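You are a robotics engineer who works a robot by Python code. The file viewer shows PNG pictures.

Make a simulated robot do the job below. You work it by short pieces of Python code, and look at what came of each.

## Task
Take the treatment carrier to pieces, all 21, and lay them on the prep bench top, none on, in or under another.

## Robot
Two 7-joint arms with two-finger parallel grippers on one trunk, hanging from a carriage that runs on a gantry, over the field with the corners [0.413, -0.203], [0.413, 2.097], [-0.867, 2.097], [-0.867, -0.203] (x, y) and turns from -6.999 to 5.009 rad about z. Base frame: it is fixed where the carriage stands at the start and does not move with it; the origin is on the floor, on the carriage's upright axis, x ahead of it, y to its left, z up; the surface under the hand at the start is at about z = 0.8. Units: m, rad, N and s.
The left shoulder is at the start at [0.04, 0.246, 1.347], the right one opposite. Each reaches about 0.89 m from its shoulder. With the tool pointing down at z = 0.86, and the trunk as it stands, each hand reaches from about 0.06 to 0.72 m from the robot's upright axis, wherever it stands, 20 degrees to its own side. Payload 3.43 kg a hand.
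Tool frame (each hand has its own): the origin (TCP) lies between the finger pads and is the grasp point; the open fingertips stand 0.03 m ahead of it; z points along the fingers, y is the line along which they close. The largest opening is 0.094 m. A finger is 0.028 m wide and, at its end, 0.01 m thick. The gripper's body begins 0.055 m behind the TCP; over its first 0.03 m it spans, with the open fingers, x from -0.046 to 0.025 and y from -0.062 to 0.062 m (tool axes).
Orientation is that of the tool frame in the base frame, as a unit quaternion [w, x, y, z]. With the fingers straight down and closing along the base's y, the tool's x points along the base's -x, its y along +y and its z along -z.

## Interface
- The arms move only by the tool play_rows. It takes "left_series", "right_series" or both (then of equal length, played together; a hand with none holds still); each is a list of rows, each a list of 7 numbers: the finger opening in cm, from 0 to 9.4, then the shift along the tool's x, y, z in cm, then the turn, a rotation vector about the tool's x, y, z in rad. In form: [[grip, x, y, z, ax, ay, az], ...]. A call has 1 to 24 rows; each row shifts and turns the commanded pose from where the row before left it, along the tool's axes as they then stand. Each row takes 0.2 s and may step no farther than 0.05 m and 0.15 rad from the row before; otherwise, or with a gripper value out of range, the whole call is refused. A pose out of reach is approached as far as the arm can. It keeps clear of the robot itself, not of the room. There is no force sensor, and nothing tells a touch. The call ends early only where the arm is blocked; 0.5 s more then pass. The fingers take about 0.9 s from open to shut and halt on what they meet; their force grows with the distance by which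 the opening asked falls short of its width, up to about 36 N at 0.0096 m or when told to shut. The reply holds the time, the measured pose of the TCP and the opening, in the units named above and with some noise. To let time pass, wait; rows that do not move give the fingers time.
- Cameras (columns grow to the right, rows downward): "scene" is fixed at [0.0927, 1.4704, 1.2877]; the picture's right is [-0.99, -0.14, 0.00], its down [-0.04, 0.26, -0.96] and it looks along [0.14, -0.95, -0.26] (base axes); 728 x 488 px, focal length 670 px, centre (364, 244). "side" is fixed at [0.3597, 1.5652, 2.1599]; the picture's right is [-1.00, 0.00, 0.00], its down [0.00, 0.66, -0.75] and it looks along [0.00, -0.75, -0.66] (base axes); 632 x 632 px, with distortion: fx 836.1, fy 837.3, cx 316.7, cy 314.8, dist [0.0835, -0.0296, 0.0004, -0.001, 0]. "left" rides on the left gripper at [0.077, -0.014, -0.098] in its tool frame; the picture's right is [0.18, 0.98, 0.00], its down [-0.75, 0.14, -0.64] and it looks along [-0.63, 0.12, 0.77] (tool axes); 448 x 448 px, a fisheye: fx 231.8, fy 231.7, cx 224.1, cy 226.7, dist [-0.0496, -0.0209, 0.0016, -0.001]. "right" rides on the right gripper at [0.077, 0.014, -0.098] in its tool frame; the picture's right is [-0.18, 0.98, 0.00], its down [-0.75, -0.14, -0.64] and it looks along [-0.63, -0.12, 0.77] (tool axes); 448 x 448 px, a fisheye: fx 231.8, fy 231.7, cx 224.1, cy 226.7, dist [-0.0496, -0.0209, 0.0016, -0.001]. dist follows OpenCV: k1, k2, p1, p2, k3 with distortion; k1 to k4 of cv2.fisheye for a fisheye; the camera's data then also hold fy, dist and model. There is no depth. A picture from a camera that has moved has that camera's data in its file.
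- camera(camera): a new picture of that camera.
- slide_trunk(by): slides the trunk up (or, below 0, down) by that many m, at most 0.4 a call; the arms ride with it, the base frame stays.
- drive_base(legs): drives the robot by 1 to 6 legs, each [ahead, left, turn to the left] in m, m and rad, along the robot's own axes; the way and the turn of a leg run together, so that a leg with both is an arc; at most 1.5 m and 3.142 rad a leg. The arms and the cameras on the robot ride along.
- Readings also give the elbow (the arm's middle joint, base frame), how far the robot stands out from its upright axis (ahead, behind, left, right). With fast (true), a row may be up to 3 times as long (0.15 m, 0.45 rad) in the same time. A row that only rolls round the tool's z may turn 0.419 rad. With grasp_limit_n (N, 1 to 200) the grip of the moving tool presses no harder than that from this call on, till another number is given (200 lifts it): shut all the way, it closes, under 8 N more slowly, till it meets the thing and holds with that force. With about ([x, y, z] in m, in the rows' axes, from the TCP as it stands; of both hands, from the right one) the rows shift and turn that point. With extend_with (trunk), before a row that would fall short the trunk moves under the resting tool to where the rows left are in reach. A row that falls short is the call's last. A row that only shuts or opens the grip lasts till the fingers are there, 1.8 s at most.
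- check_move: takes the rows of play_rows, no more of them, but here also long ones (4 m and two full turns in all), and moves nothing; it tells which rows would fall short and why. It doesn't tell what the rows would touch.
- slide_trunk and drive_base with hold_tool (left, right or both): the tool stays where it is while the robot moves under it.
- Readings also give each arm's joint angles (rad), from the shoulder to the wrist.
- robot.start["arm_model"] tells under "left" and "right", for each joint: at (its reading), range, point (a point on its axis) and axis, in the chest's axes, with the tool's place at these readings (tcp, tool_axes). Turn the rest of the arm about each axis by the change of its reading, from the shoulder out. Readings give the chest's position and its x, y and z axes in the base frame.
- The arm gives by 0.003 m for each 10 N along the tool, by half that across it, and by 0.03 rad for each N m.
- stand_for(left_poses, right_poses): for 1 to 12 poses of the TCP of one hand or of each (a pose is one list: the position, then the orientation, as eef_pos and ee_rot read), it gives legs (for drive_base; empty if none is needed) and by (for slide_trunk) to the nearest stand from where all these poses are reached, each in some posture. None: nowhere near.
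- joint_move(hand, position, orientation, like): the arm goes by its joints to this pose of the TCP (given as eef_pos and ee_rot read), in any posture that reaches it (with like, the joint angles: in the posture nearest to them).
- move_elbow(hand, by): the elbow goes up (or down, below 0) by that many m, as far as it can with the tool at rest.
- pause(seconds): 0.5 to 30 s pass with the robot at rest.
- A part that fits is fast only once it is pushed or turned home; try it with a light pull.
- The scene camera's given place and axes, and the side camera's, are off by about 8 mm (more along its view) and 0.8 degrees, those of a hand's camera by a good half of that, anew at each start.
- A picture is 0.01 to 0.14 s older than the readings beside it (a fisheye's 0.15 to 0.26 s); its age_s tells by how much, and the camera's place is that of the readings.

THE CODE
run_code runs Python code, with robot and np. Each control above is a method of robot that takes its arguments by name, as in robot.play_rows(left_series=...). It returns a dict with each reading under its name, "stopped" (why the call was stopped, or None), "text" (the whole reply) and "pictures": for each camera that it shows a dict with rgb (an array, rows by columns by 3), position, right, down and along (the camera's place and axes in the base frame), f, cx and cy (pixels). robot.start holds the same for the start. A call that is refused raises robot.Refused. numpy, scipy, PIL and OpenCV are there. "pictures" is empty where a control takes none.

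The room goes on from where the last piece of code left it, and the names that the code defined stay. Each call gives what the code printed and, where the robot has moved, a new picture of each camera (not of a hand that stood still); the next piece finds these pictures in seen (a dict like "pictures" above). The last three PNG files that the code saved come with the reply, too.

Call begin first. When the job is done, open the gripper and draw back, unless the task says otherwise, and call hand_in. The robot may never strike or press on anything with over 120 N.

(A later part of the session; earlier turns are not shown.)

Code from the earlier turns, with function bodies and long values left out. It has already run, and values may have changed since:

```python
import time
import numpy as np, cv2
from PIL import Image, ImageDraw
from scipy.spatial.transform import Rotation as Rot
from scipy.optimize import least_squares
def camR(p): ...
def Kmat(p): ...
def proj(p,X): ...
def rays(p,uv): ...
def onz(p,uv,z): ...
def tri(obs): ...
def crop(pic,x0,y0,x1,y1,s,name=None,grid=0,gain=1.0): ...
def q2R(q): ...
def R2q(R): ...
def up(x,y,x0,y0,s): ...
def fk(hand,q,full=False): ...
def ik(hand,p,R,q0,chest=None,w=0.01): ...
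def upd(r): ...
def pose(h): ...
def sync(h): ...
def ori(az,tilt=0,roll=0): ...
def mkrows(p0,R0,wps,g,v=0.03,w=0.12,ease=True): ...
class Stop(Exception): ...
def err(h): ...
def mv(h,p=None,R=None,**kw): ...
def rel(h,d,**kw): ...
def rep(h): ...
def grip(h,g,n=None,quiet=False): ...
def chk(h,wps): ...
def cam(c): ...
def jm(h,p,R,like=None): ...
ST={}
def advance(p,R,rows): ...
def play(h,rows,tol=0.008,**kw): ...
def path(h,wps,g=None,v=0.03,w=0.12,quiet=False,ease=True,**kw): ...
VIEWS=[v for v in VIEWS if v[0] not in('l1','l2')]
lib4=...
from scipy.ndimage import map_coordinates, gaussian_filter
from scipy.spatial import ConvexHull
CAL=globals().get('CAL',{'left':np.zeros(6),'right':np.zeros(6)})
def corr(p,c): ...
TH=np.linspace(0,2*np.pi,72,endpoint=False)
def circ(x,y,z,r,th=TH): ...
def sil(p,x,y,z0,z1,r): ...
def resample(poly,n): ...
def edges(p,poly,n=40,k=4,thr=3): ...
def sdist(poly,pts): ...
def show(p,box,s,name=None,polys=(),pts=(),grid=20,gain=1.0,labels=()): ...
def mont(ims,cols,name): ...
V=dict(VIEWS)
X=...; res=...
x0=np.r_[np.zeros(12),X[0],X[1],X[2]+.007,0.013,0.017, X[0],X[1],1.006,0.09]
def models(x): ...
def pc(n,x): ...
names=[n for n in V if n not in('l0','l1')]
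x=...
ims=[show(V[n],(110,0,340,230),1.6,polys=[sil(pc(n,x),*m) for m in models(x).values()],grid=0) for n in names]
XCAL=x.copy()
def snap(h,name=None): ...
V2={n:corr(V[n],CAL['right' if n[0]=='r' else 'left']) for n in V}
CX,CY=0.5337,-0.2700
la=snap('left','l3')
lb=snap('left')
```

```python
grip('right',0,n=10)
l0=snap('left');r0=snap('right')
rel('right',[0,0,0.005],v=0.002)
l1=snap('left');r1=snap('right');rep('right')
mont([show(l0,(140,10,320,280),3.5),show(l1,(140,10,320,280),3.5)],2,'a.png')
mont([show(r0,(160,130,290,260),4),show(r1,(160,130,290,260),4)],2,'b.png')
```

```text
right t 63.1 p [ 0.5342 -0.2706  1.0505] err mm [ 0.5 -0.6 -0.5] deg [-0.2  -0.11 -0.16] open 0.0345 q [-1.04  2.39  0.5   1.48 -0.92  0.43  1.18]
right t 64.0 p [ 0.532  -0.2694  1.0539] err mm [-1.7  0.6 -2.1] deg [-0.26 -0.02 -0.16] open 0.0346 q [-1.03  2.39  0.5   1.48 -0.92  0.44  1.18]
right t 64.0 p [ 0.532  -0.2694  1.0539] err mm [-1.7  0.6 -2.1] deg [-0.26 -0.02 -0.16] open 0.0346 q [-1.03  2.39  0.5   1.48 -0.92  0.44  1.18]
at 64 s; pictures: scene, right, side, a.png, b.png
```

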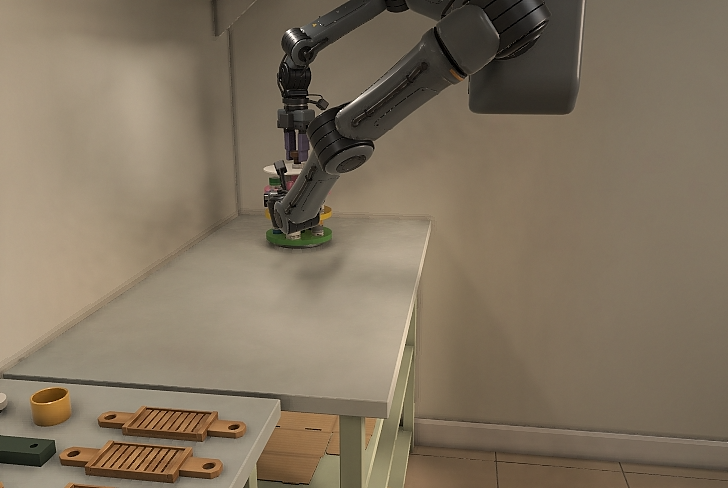

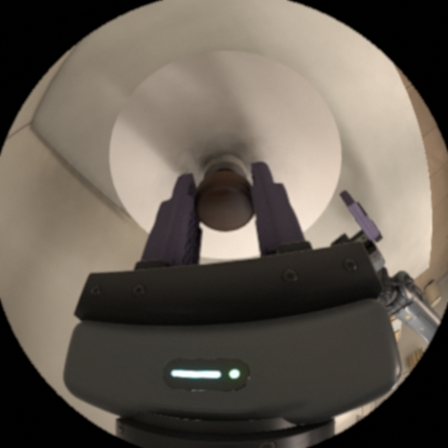

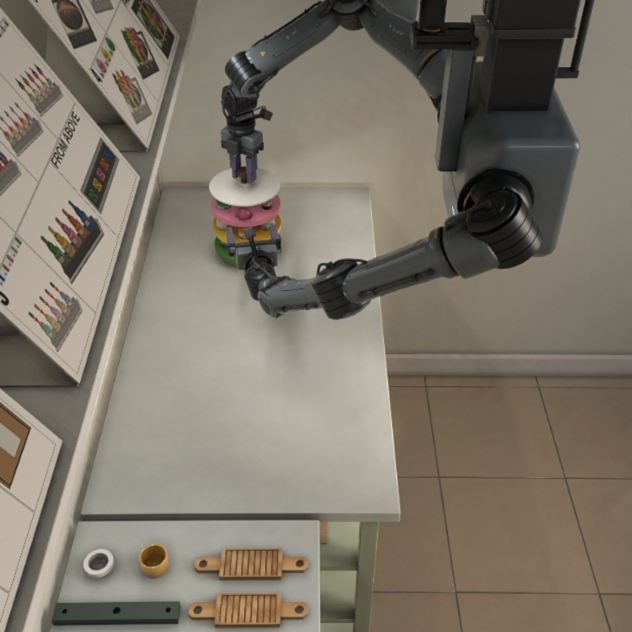

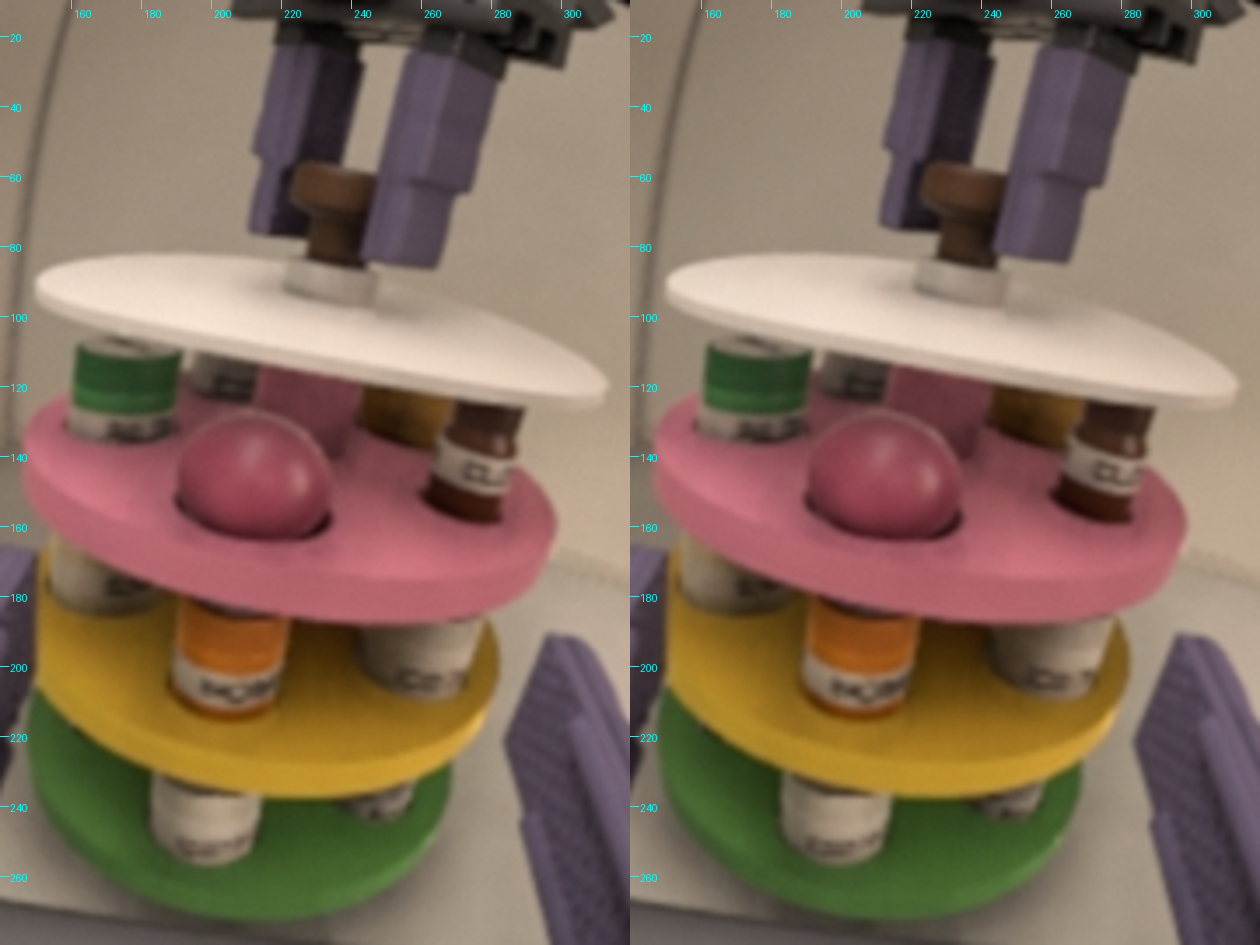

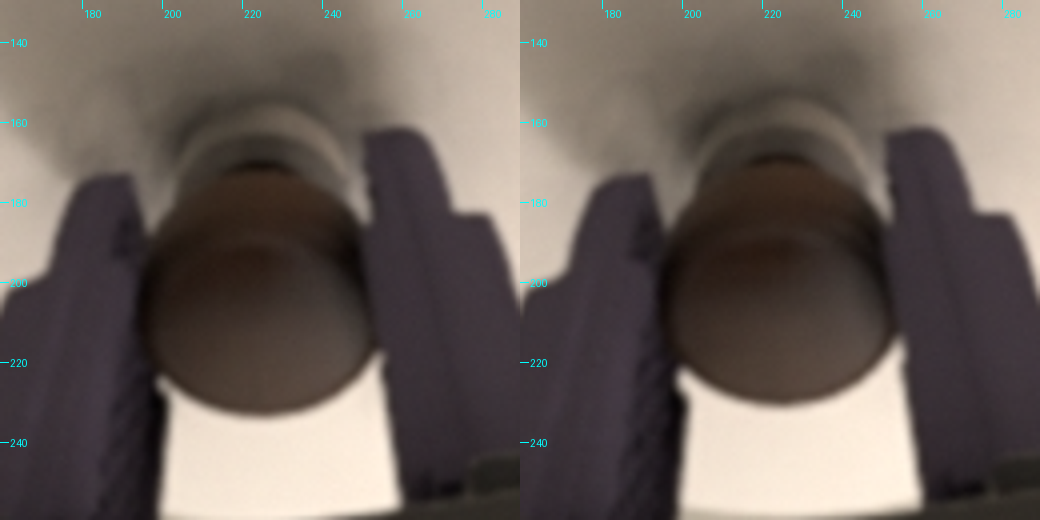

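```python
rel('right',[0,0,-0.002],v=0.002)
l0=snap('left');r0=snap('right')
mv('right',None,ori(-95,0),w=0.06)
l1=snap('left');r1=snap('right');rep('right')
mont([show(l0,(140,10,320,280),3.5),show(l1,(140,10,320,280),3.5)],2,'a.png')
mont([show(r0,(160,130,290,260),4,gain=2),show(r1,(160,130,290,260),4,gain=2)],2,'b.png')
```

```text
right t 64.5 p [ 0.5324 -0.2698  1.054 ] err mm [-1.3  0.2  0. ] deg [-0.26 -0.02 -0.16] open 0.0345 q [-1.03  2.39  0.5   1.48 -0.92  0.44  1.18]
right t 66.8 p [ 0.533  -0.2689  1.0552] err mm [-0.7  1.1  1.2] deg [-0.17 -0.15 -0.11] open 0.0345 q [-1.    2.43  0.41  1.5  -0.84  0.47  0.79]
right t 66.8 p [ 0.533  -0.2689  1.0552] err mm [-0.7  1.1  1.2] deg [-0.17 -0.15 -0.11] open 0.0345 q [-1.    2.43  0.41  1.5  -0.84  0.47  0.79]
at 67 s; pictures: scene, right, side, a.png, b.png
```

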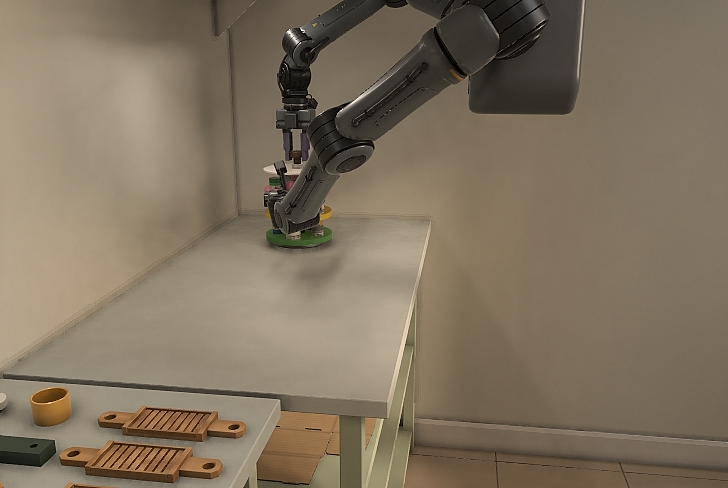

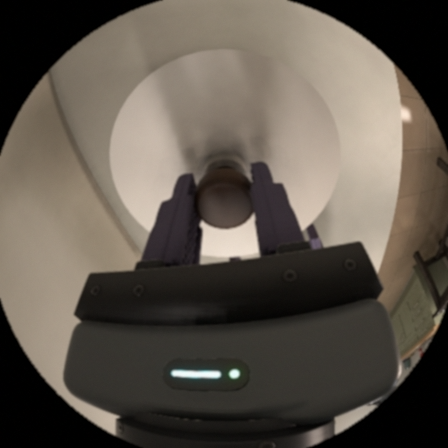

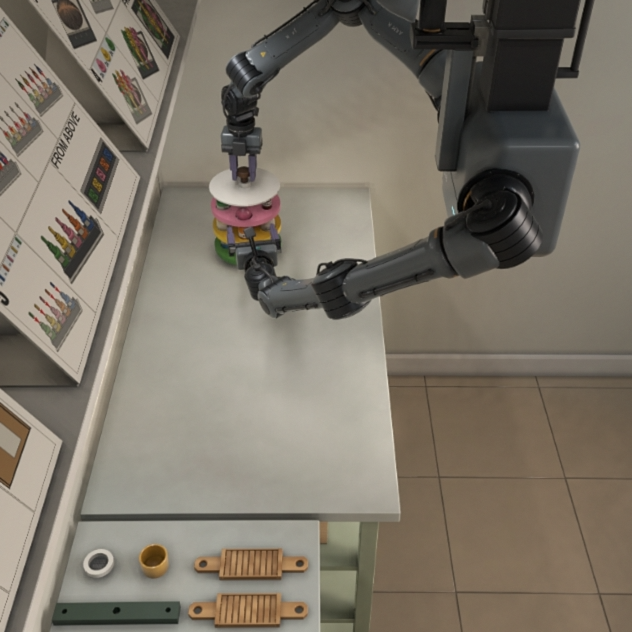

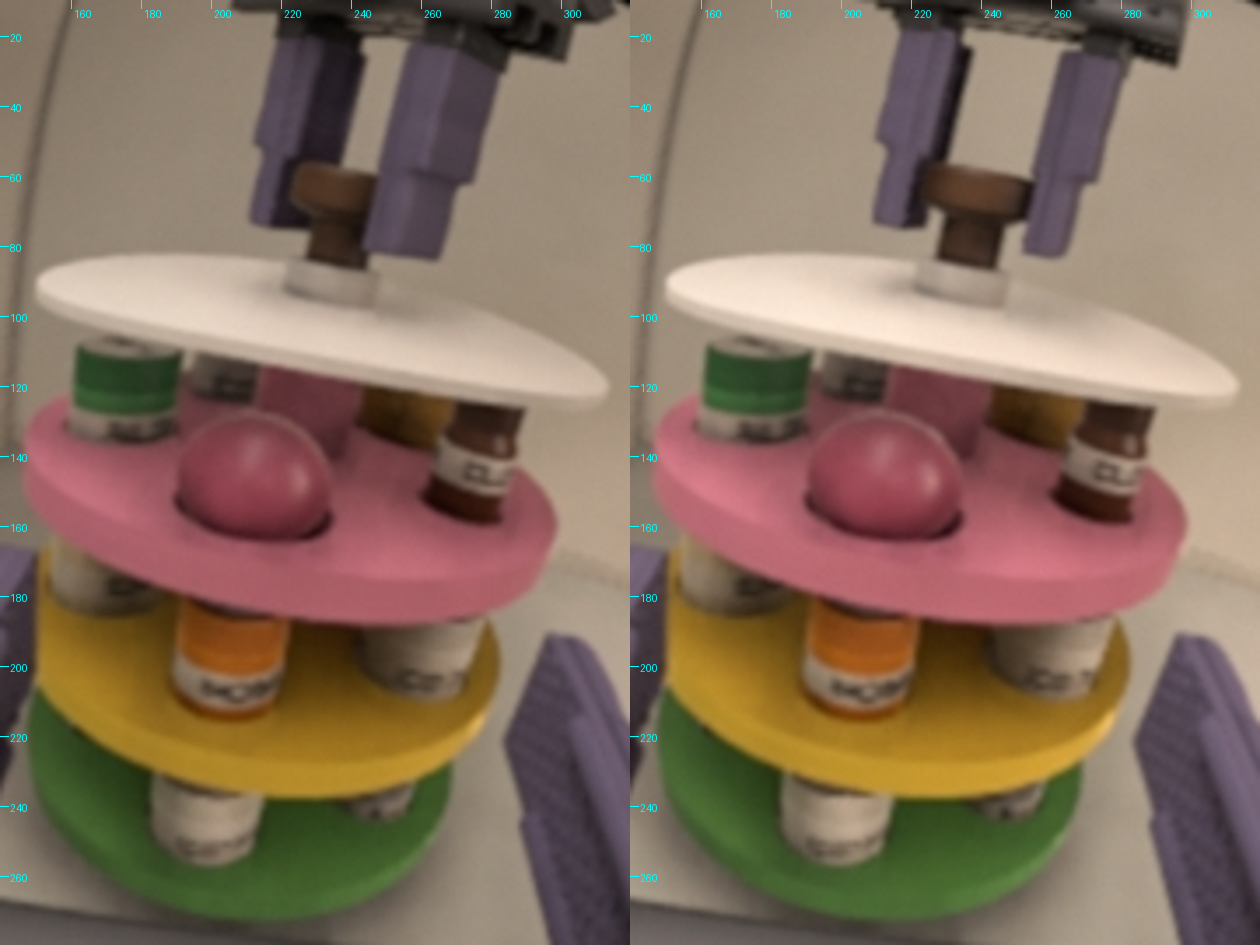

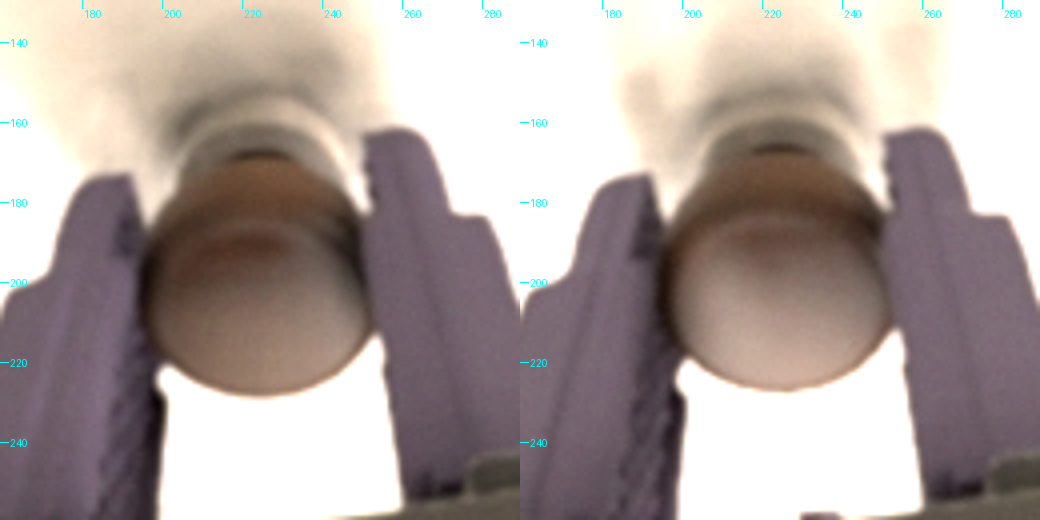

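```python
mv('right',(CX,CY,1.054),ori(-30,0),w=0.08)
l2=snap('left');r2=snap('right')
mv('right',None,ori(60,0),w=0.08)
l3=snap('left');r3=snap('right')
mont([show(l,(190,30,290,170),4) for l in (l1,l2,l3)],3,'a.png')
mont([show(r,(160,130,290,260),3,gain=1.5) for r in (r1,r2,r3)],3,'b.png')
```

```text
right t 70.5 p [ 0.5336 -0.2704  1.0534] err mm [-0.1 -0.4 -0.6] deg [ 0.11 -0.03 -0.02] open 0.0346 q [-0.98  2.45  0.36  1.5  -0.79  0.5  -0.31]
right t 75.1 p [ 0.534  -0.2701  1.0551] err mm [ 0.3 -0.1  1.1] deg [ 0.   0.  -0.1] open 0.0346 q [-0.96  2.47  0.33  1.51 -0.76  0.51 -1.86]
at 75 s; pictures: scene, right, side, a.png, b.png
```

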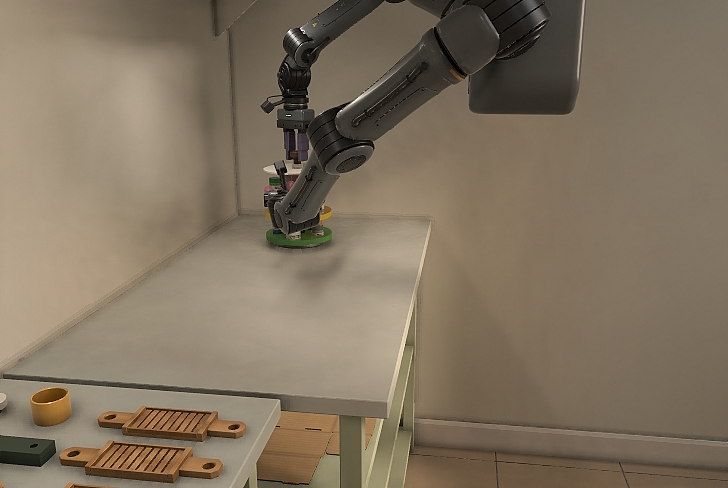

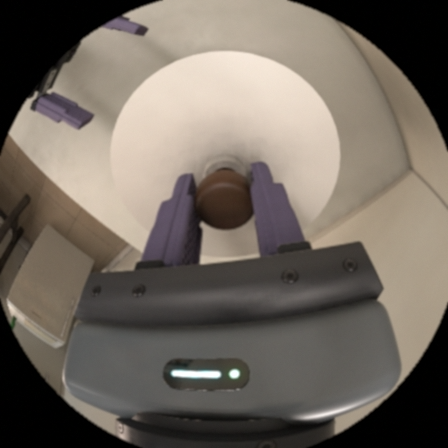

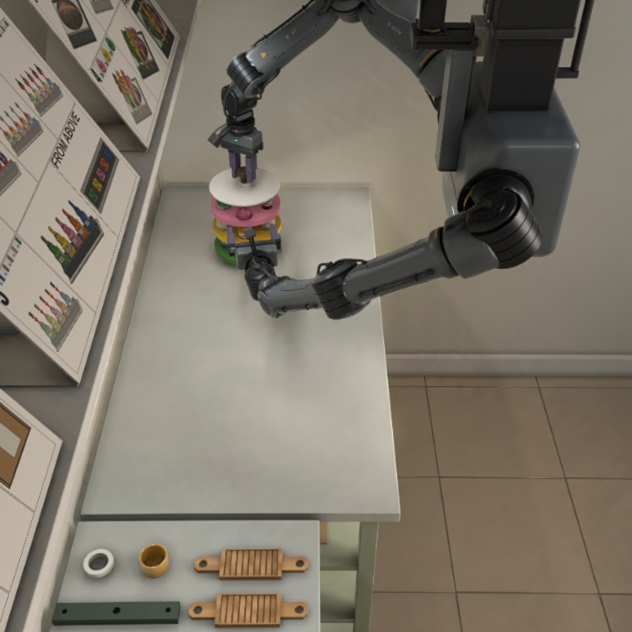

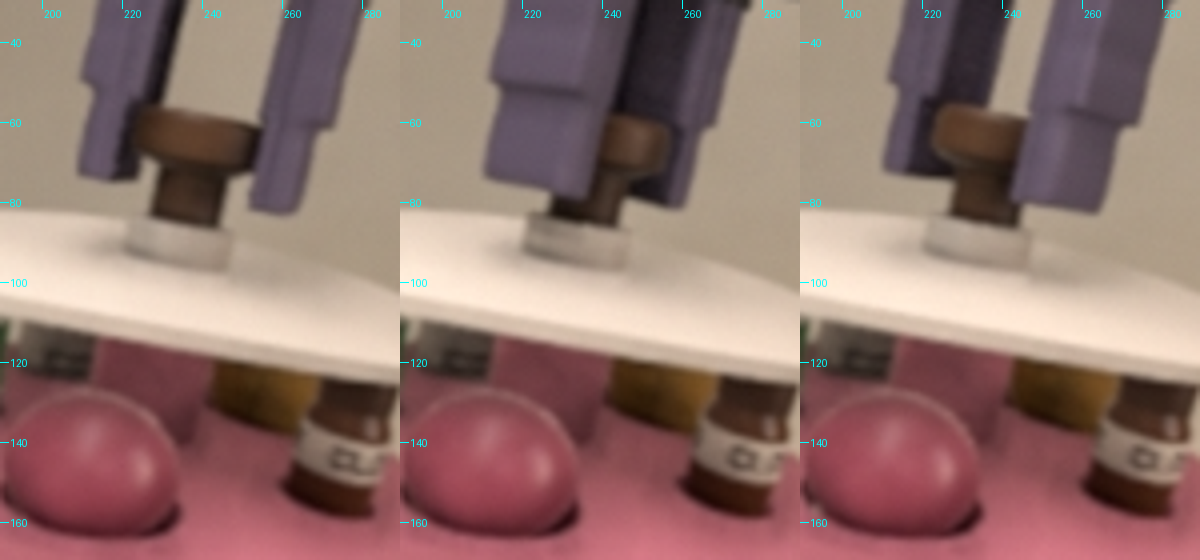

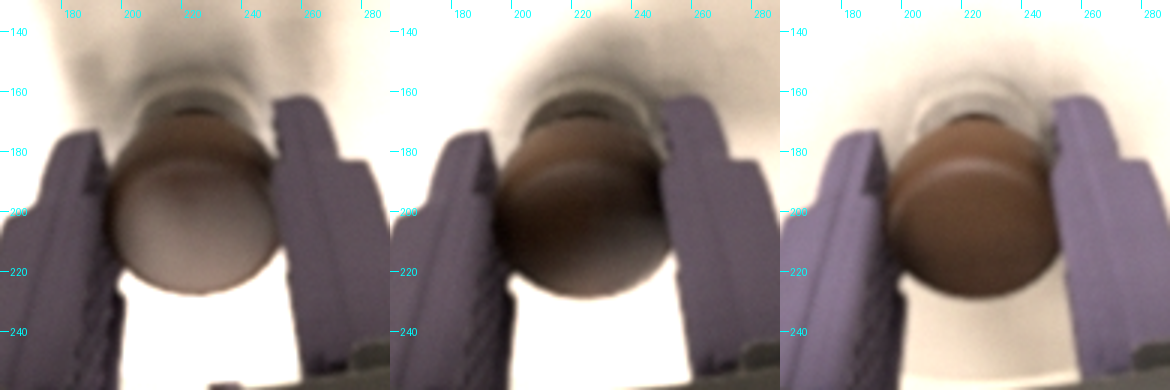

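```python
def prof(p,u,v0,v1,du=2):
    im=np.asarray(p['rgb']).astype(float).mean(2);t=np.arange(v0,v1,.1)
    f=np.mean([map_coordinates(im,[t,np.full_like(t,u+o)],order=3) for o in range(-du,du+1)],0)
    g=np.abs(np.gradient(gaussian_filter(f,5)));return round(t[np.argmax(g)],2)
for n,l in [('la',la),('lb',lb),('l0',l0),('l1',l1),('l3',l3)]:
    print(n,prof(l,239,52,62,1),prof(l,234,80,90),prof(l,200,78,88))
```

```text
la 57.9 85.5 82.5
lb 57.7 85.4 82.4
l0 57.9 85.4 82.5
l1 57.7 85.4 82.4
l3 57.8 85.3 82.4
at 75 s; pictures: none, as the robot has not moved
```

```python
rel('right',[0,0,0.005],v=0.002)
upd(robot.pause(seconds=0.5));rep('right')
l4=snap('left');r4=snap('right')
print(prof(l4,239,48,62,1),prof(l4,234,78,90),prof(l4,200,76,88))
mont([show(l,(190,30,290,170),4) for l in (l3,l4)],2,'a.png')
```

```text
right t 75.9 p [ 0.5332 -0.2703  1.056 ] err mm [-0.5 -0.3 -3. ] deg [ 0.06 -0.1   0.  ] open 0.0346 q [-0.96  2.47  0.33  1.51 -0.76  0.51 -1.87]
right t 76.4 p [ 0.534 -0.269  1.057] err mm [ 0.3  1.  -2. ] deg [ 0.06 -0.1   0.  ] open 0.0345 q [-0.96  2.47  0.33  1.51 -0.76  0.51 -1.87]
57.7 85.2 82.4
at 76 s; pictures: scene, side, a.png
```

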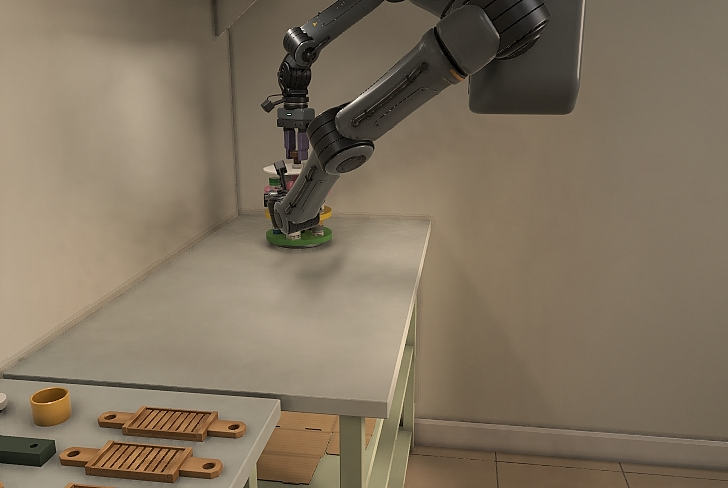

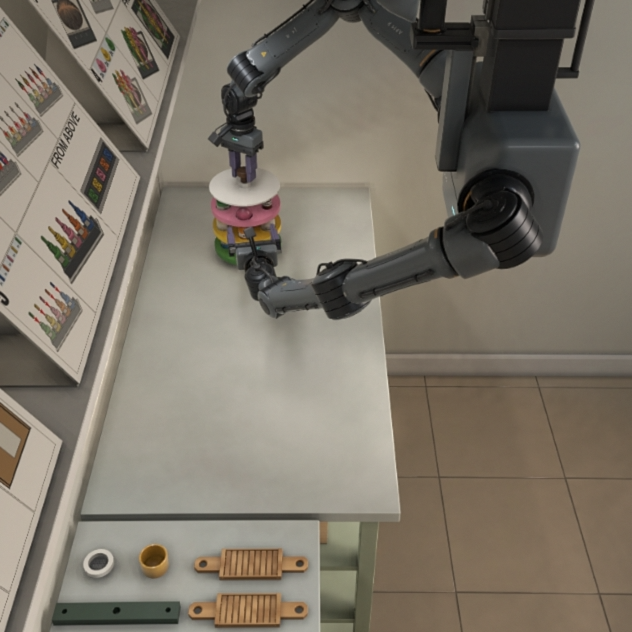

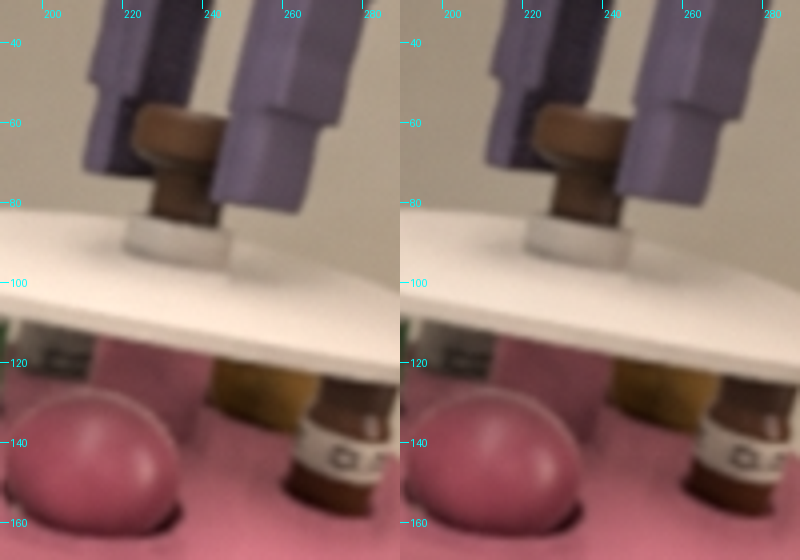

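```python
grip('right',5.0)
mv('right',(CX,CY,1.048),ori(-90,0),w=0.145)
grip('right',0,n=30)
def meas(l): return prof(l,239,46,62,1),prof(l,234,76,90),prof(l,200,74,88),prof(l,205,262,278)
l0=snap('left');r0=snap('right');print(meas(l0))
for i in range(3):
    rel('right',[0,0,0.002],v=0.002,quiet=True);upd(robot.pause(seconds=0.5));rep('right')
    l1=snap('left');print(meas(l1))
r1=snap('right')
mont([show(l0,(140,10,320,280),3.5),show(l1,(140,10,320,280),3.5)],2,'a.png')
mont([show(r0,(160,130,290,260),4),show(r1,(160,130,290,260),4)],2,'b.png')
```

```text
right t 77.4 p [ 0.5336 -0.2698  1.0592] err mm [-0.1  0.2  0.2] deg [ 0.06 -0.1   0.  ] open 0.0497 q [-0.95  2.47  0.33  1.51 -0.76  0.51 -1.87]
right t 81.9 p [ 0.5343 -0.2702  1.0482] err mm [ 0.6 -0.2  0.2] deg [-0.24  0.08 -0.  ] open 0.0497 q [-1.12  2.33  0.67  1.44 -1.05  0.37  0.58]
right t 83.1 p [ 0.534  -0.2701  1.0489] err mm [ 0.3 -0.1  0.9] deg [-0.32  0.16 -0.  ] open 0.0341 q [-1.12  2.33  0.67  1.44 -1.05  0.37  0.58]
(np.float64(57.6), np.float64(85.2), np.float64(82.3), np.float64(271.8))
right t 84.0 p [ 0.534  -0.2701  1.0489] err mm [ 0.3 -0.1 -1.1] deg [-0.16  0.16  0.16] open 0.0341 q [-1.12  2.33  0.67  1.44 -1.05  0.37  0.58]
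(np.float64(57.5), np.float64(85.1), np.float64(82.2), np.float64(271.6))
right t 84.9 p [ 0.534  -0.27    1.0489] err mm [ 0.3  0.  -3.1] deg [-0.16  0.16  0.16] open 0.0341 q [-1.12  2.33  0.67  1.44 -1.05  0.37  0.58]
(np.float64(57.3), np.float64(85.1), np.float64(82.1), np.float64(271.3))
right t 85.8 p [ 0.534  -0.2693  1.0495] err mm [ 0.3  0.7 -4.5] deg [-0.32 -0.    0.16] open 0.0341 q [-1.12  2.33  0.67  1.44 -1.05  0.37  0.58]
(np.float64(56.7), np.float64(84.8), np.float64(81.6), np.float64(270.8))
at 86 s; pictures: scene, right, side, a.png, b.png
```

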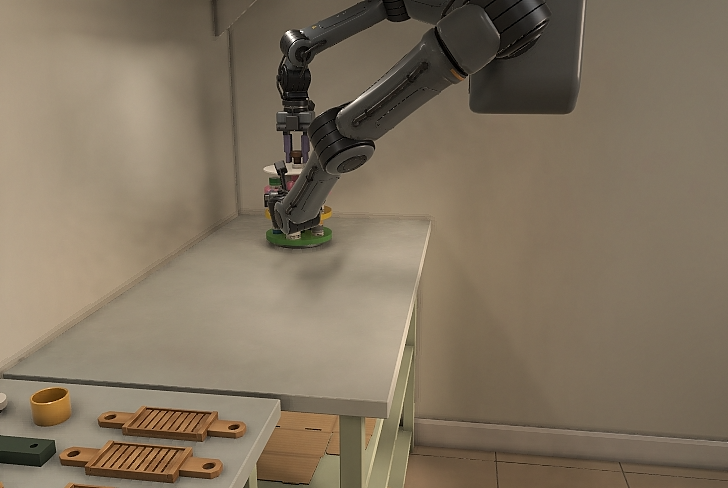

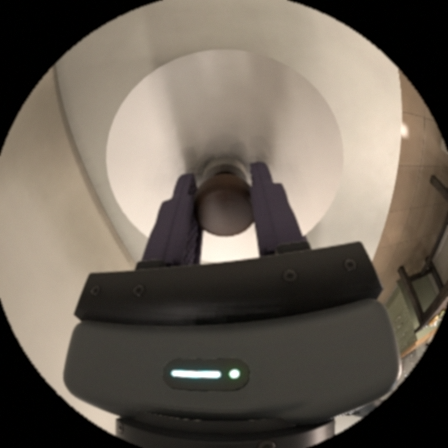

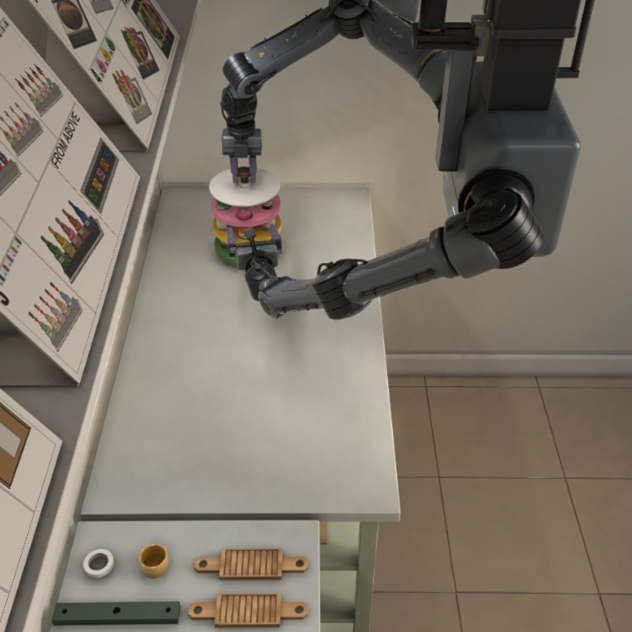

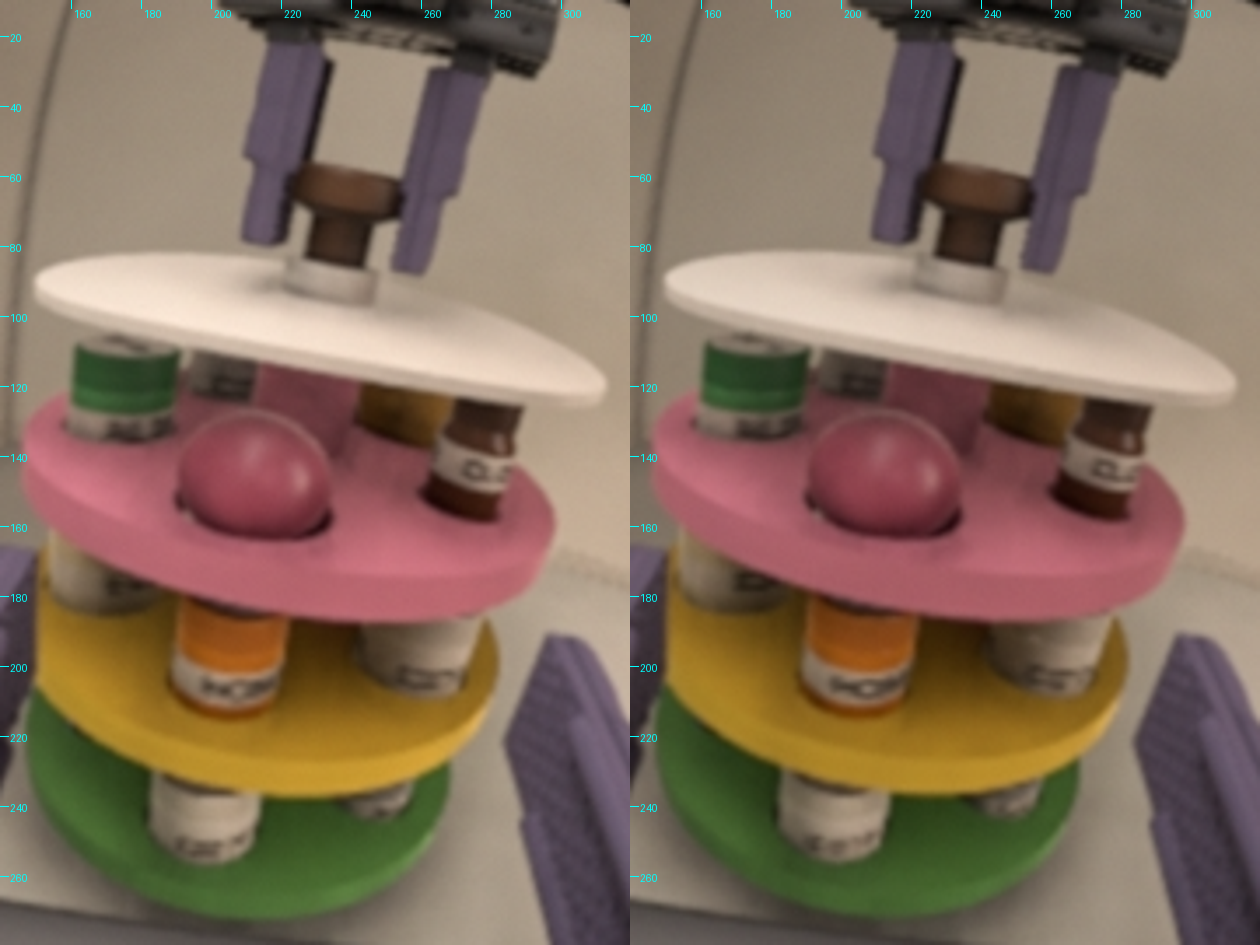

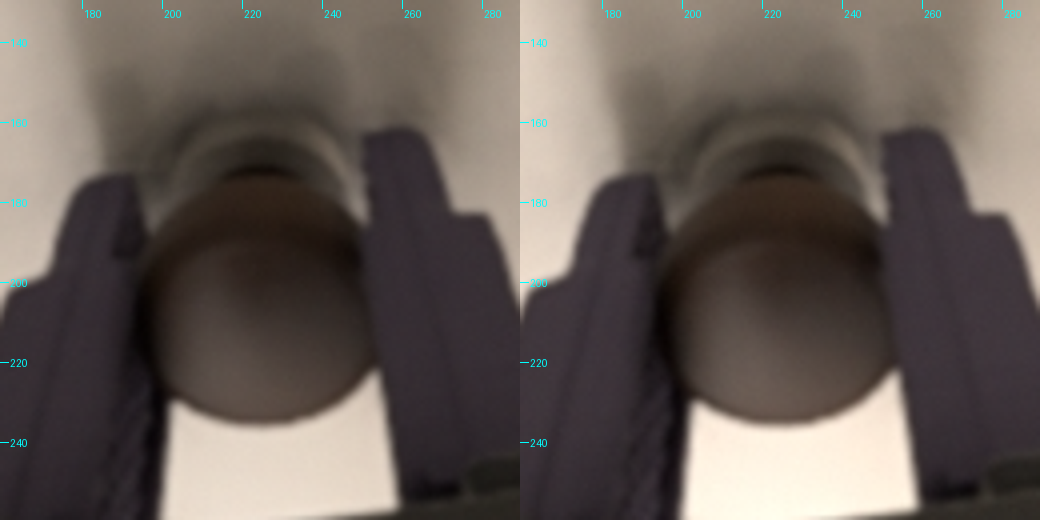

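```python
print(l0['position'],l1['position'],l0['along'],l1['along'],ST['chest position'])
rel('right',[0,0,-0.0055],v=0.002)
l0=snap('left');print(meas(l0))
mv('right',None,ori(-75,0),w=0.04)
l1=snap('left');print(meas(l1))
mont([show(l0,(140,10,320,280),3.5),show(l1,(140,10,320,280),3.5)],2,'a.png')
```

```text
[ 0.5024 -0.0153  1.0424] [ 0.5019 -0.0143  1.0421] [ 0.016  -0.747  -0.6646] [ 0.0171 -0.7474 -0.6641] [-0.0002, 0.1692, 1.3477]
right t 87.1 p [ 0.5331 -0.2712  1.0484] err mm [-0.6 -1.2 -0.1] deg [-0.16  0.16  0.16] open 0.0343 q [-1.12  2.33  0.66  1.44 -1.05  0.37  0.58]
(np.float64(57.5), np.float64(85.1), np.float64(82.3), np.float64(271.8))
right t 89.3 p [ 0.5331 -0.2712  1.0485] err mm [-0.6 -1.2  0. ] deg [-0.27  0.21 -0.21] open 0.0341 q [-1.09  2.35  0.61  1.45 -1.    0.39  0.34]
(np.float64(57.5), np.float64(85.2), np.float64(82.3), np.float64(271.9))
at 89 s; pictures: scene, right, side, a.png
```

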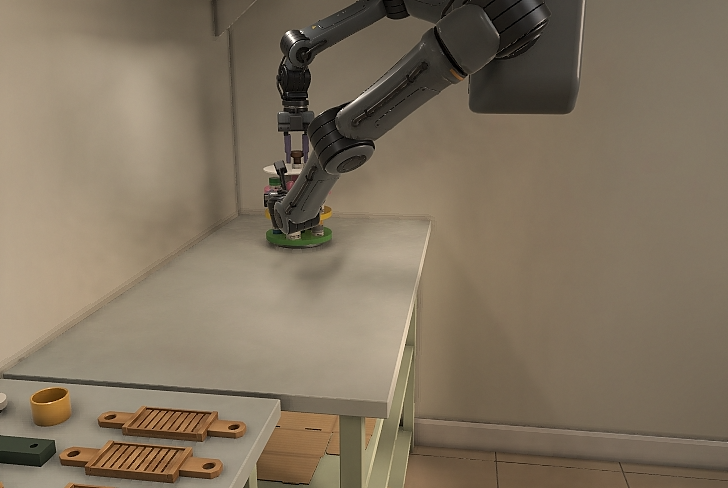

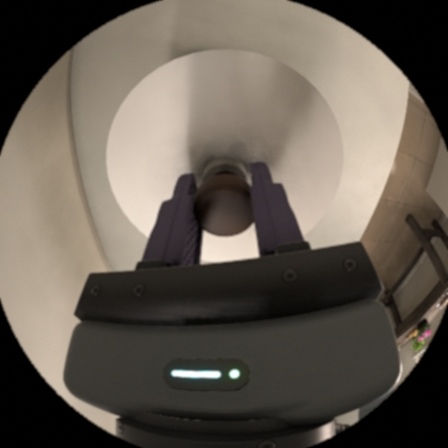

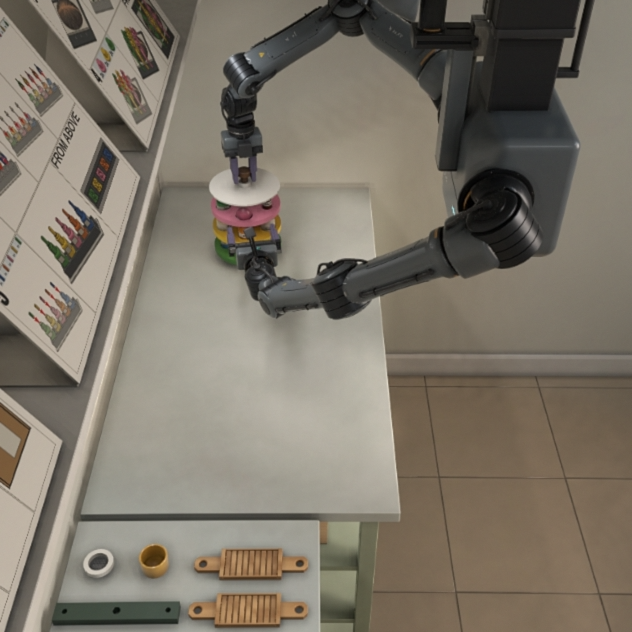

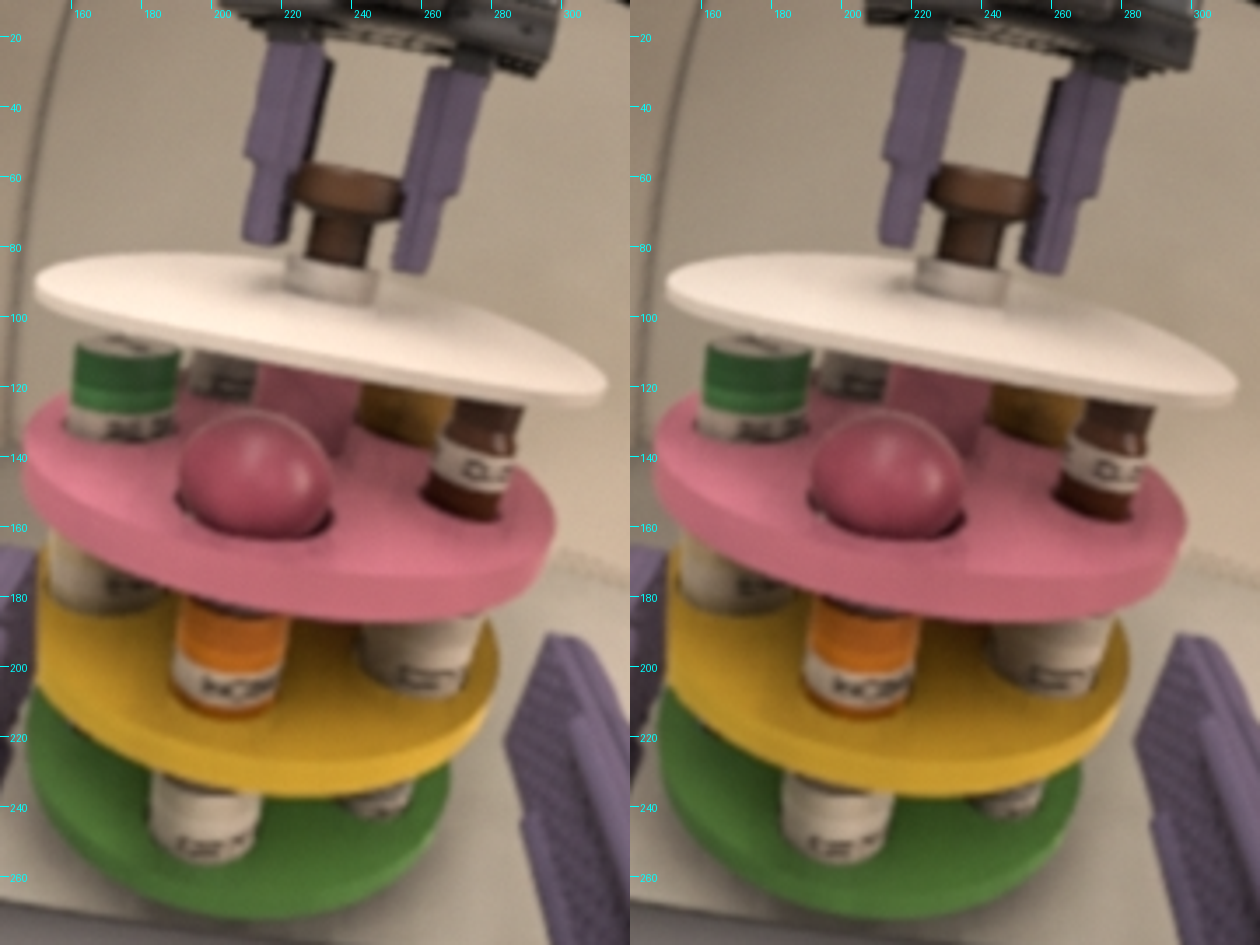

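```python
def hprof(p,v,u0,u1,dv=2):
    im=np.asarray(p['rgb']).astype(float);t=np.arange(u0,u1,.1)
    f=np.stack([np.mean([map_coordinates(im[:,:,c],[np.full_like(t,v+o),t],order=3) for o in range(-dv,dv+1)],0) for c in range(3)],1)
    g=np.linalg.norm(np.gradient(gaussian_filter(f,(5,0)),axis=0),axis=1);return round(float(t[np.argmax(g)]),2)
def meas(l): return [float(v) for v in (prof(l,239,40,62,1),prof(l,200,74,88),prof(l,205,262,278),hprof(l,245,175,195),hprof(l,245,205,222))]
print(meas(l0),meas(l1))
LL=[l1]
for az in (-45,0,90):
    mv('right',None,ori(az,0),w=0.07);l=snap('left');LL.append(l);m=meas(l);print(az,m)
    if abs(m[4]-meas(l0)[4])>5: break
mont([show(l,(170,30,290,280),3) for l in LL],4,'a.png')
```

```text
[57.5, 82.3, 271.8, 182.5, 212.6] [57.5, 82.3, 271.9, 183.3, 213.0]
right t 91.5 p [ 0.5332 -0.2712  1.0485] err mm [-0.5 -1.2  0. ] deg [-0.21  0.09 -0.28] open 0.0341 q [-1.04  2.39  0.5   1.47 -0.91  0.44 -0.12]
-45 [57.3, 82.1, 271.0, 183.1, 213.1]
right t 94.6 p [ 0.5331 -0.2711  1.0487] err mm [-0.6 -1.1  0.2] deg [-0.23 -0.11 -0.11] open 0.0341 q [-0.98  2.47  0.32  1.51 -0.74  0.5  -0.81]
0 [57.9, 82.3, 271.7, 183.3, 213.2]
right t 100.0 p [ 0.5331 -0.2706  1.0492] err mm [-0.6 -0.6  0.7] deg [-0.16 -0.16 -0.32] open 0.034 q [-0.97  2.49  0.3   1.51 -0.72  0.51 -2.36]
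90 [56.7, 82.3, 271.7, 183.3, 213.3]
at 100 s; pictures: scene, right, side, a.png
```

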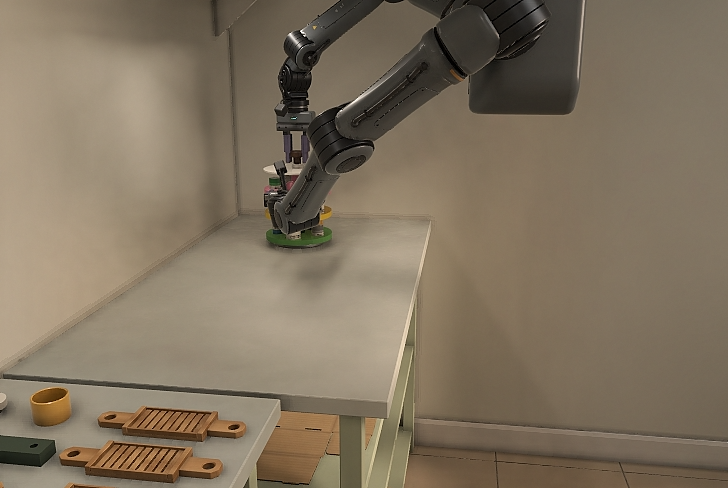

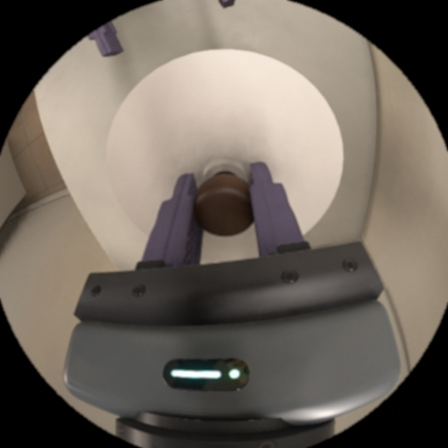

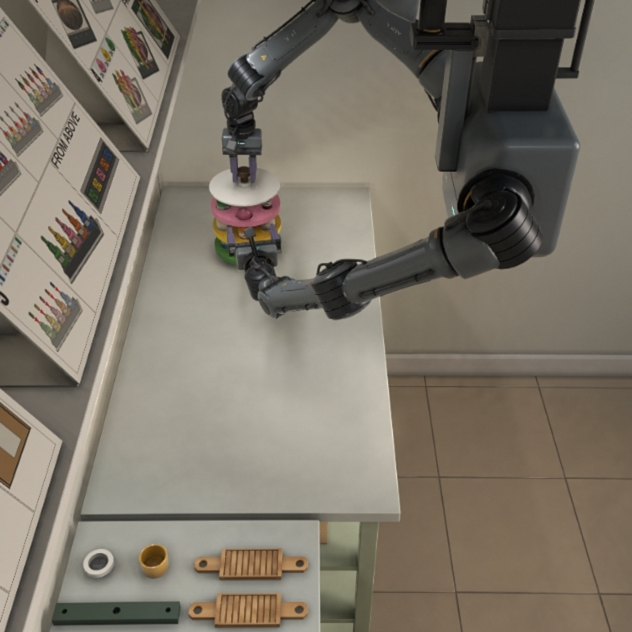

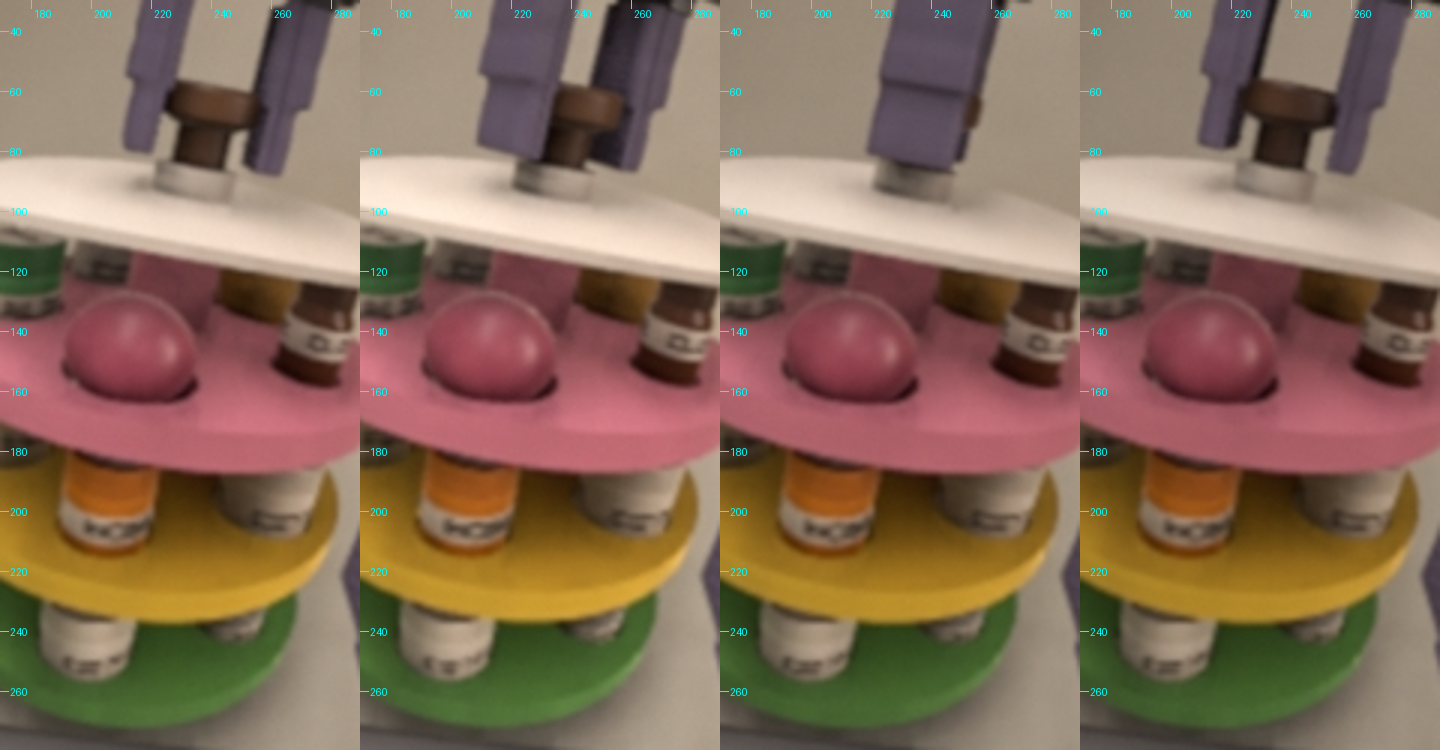

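```python
rel('right',[0,0,0.004],v=0.002);upd(robot.pause(seconds=0.5));rep('right')
l=snap('left');print(meas(l))
show(l,(170,30,290,180),5,'a.png')
```

```text
right t 100.8 p [ 0.5336 -0.2707  1.0493] err mm [-0.1 -0.7 -3.2] deg [-0.16 -0.32 -0.32] open 0.0342 q [-0.96  2.48  0.3   1.52 -0.71  0.5  -2.36]
right t 101.3 p [ 0.5335 -0.2706  1.0494] err mm [-0.2 -0.6 -3.1] deg [-0.16 -0.32 -0.24] open 0.0339 q [-0.96  2.48  0.3   1.52 -0.71  0.5  -2.36]
[56.6, 81.8, 270.6, 183.4, 213.3]
at 101 s; pictures: scene, side, a.png
```

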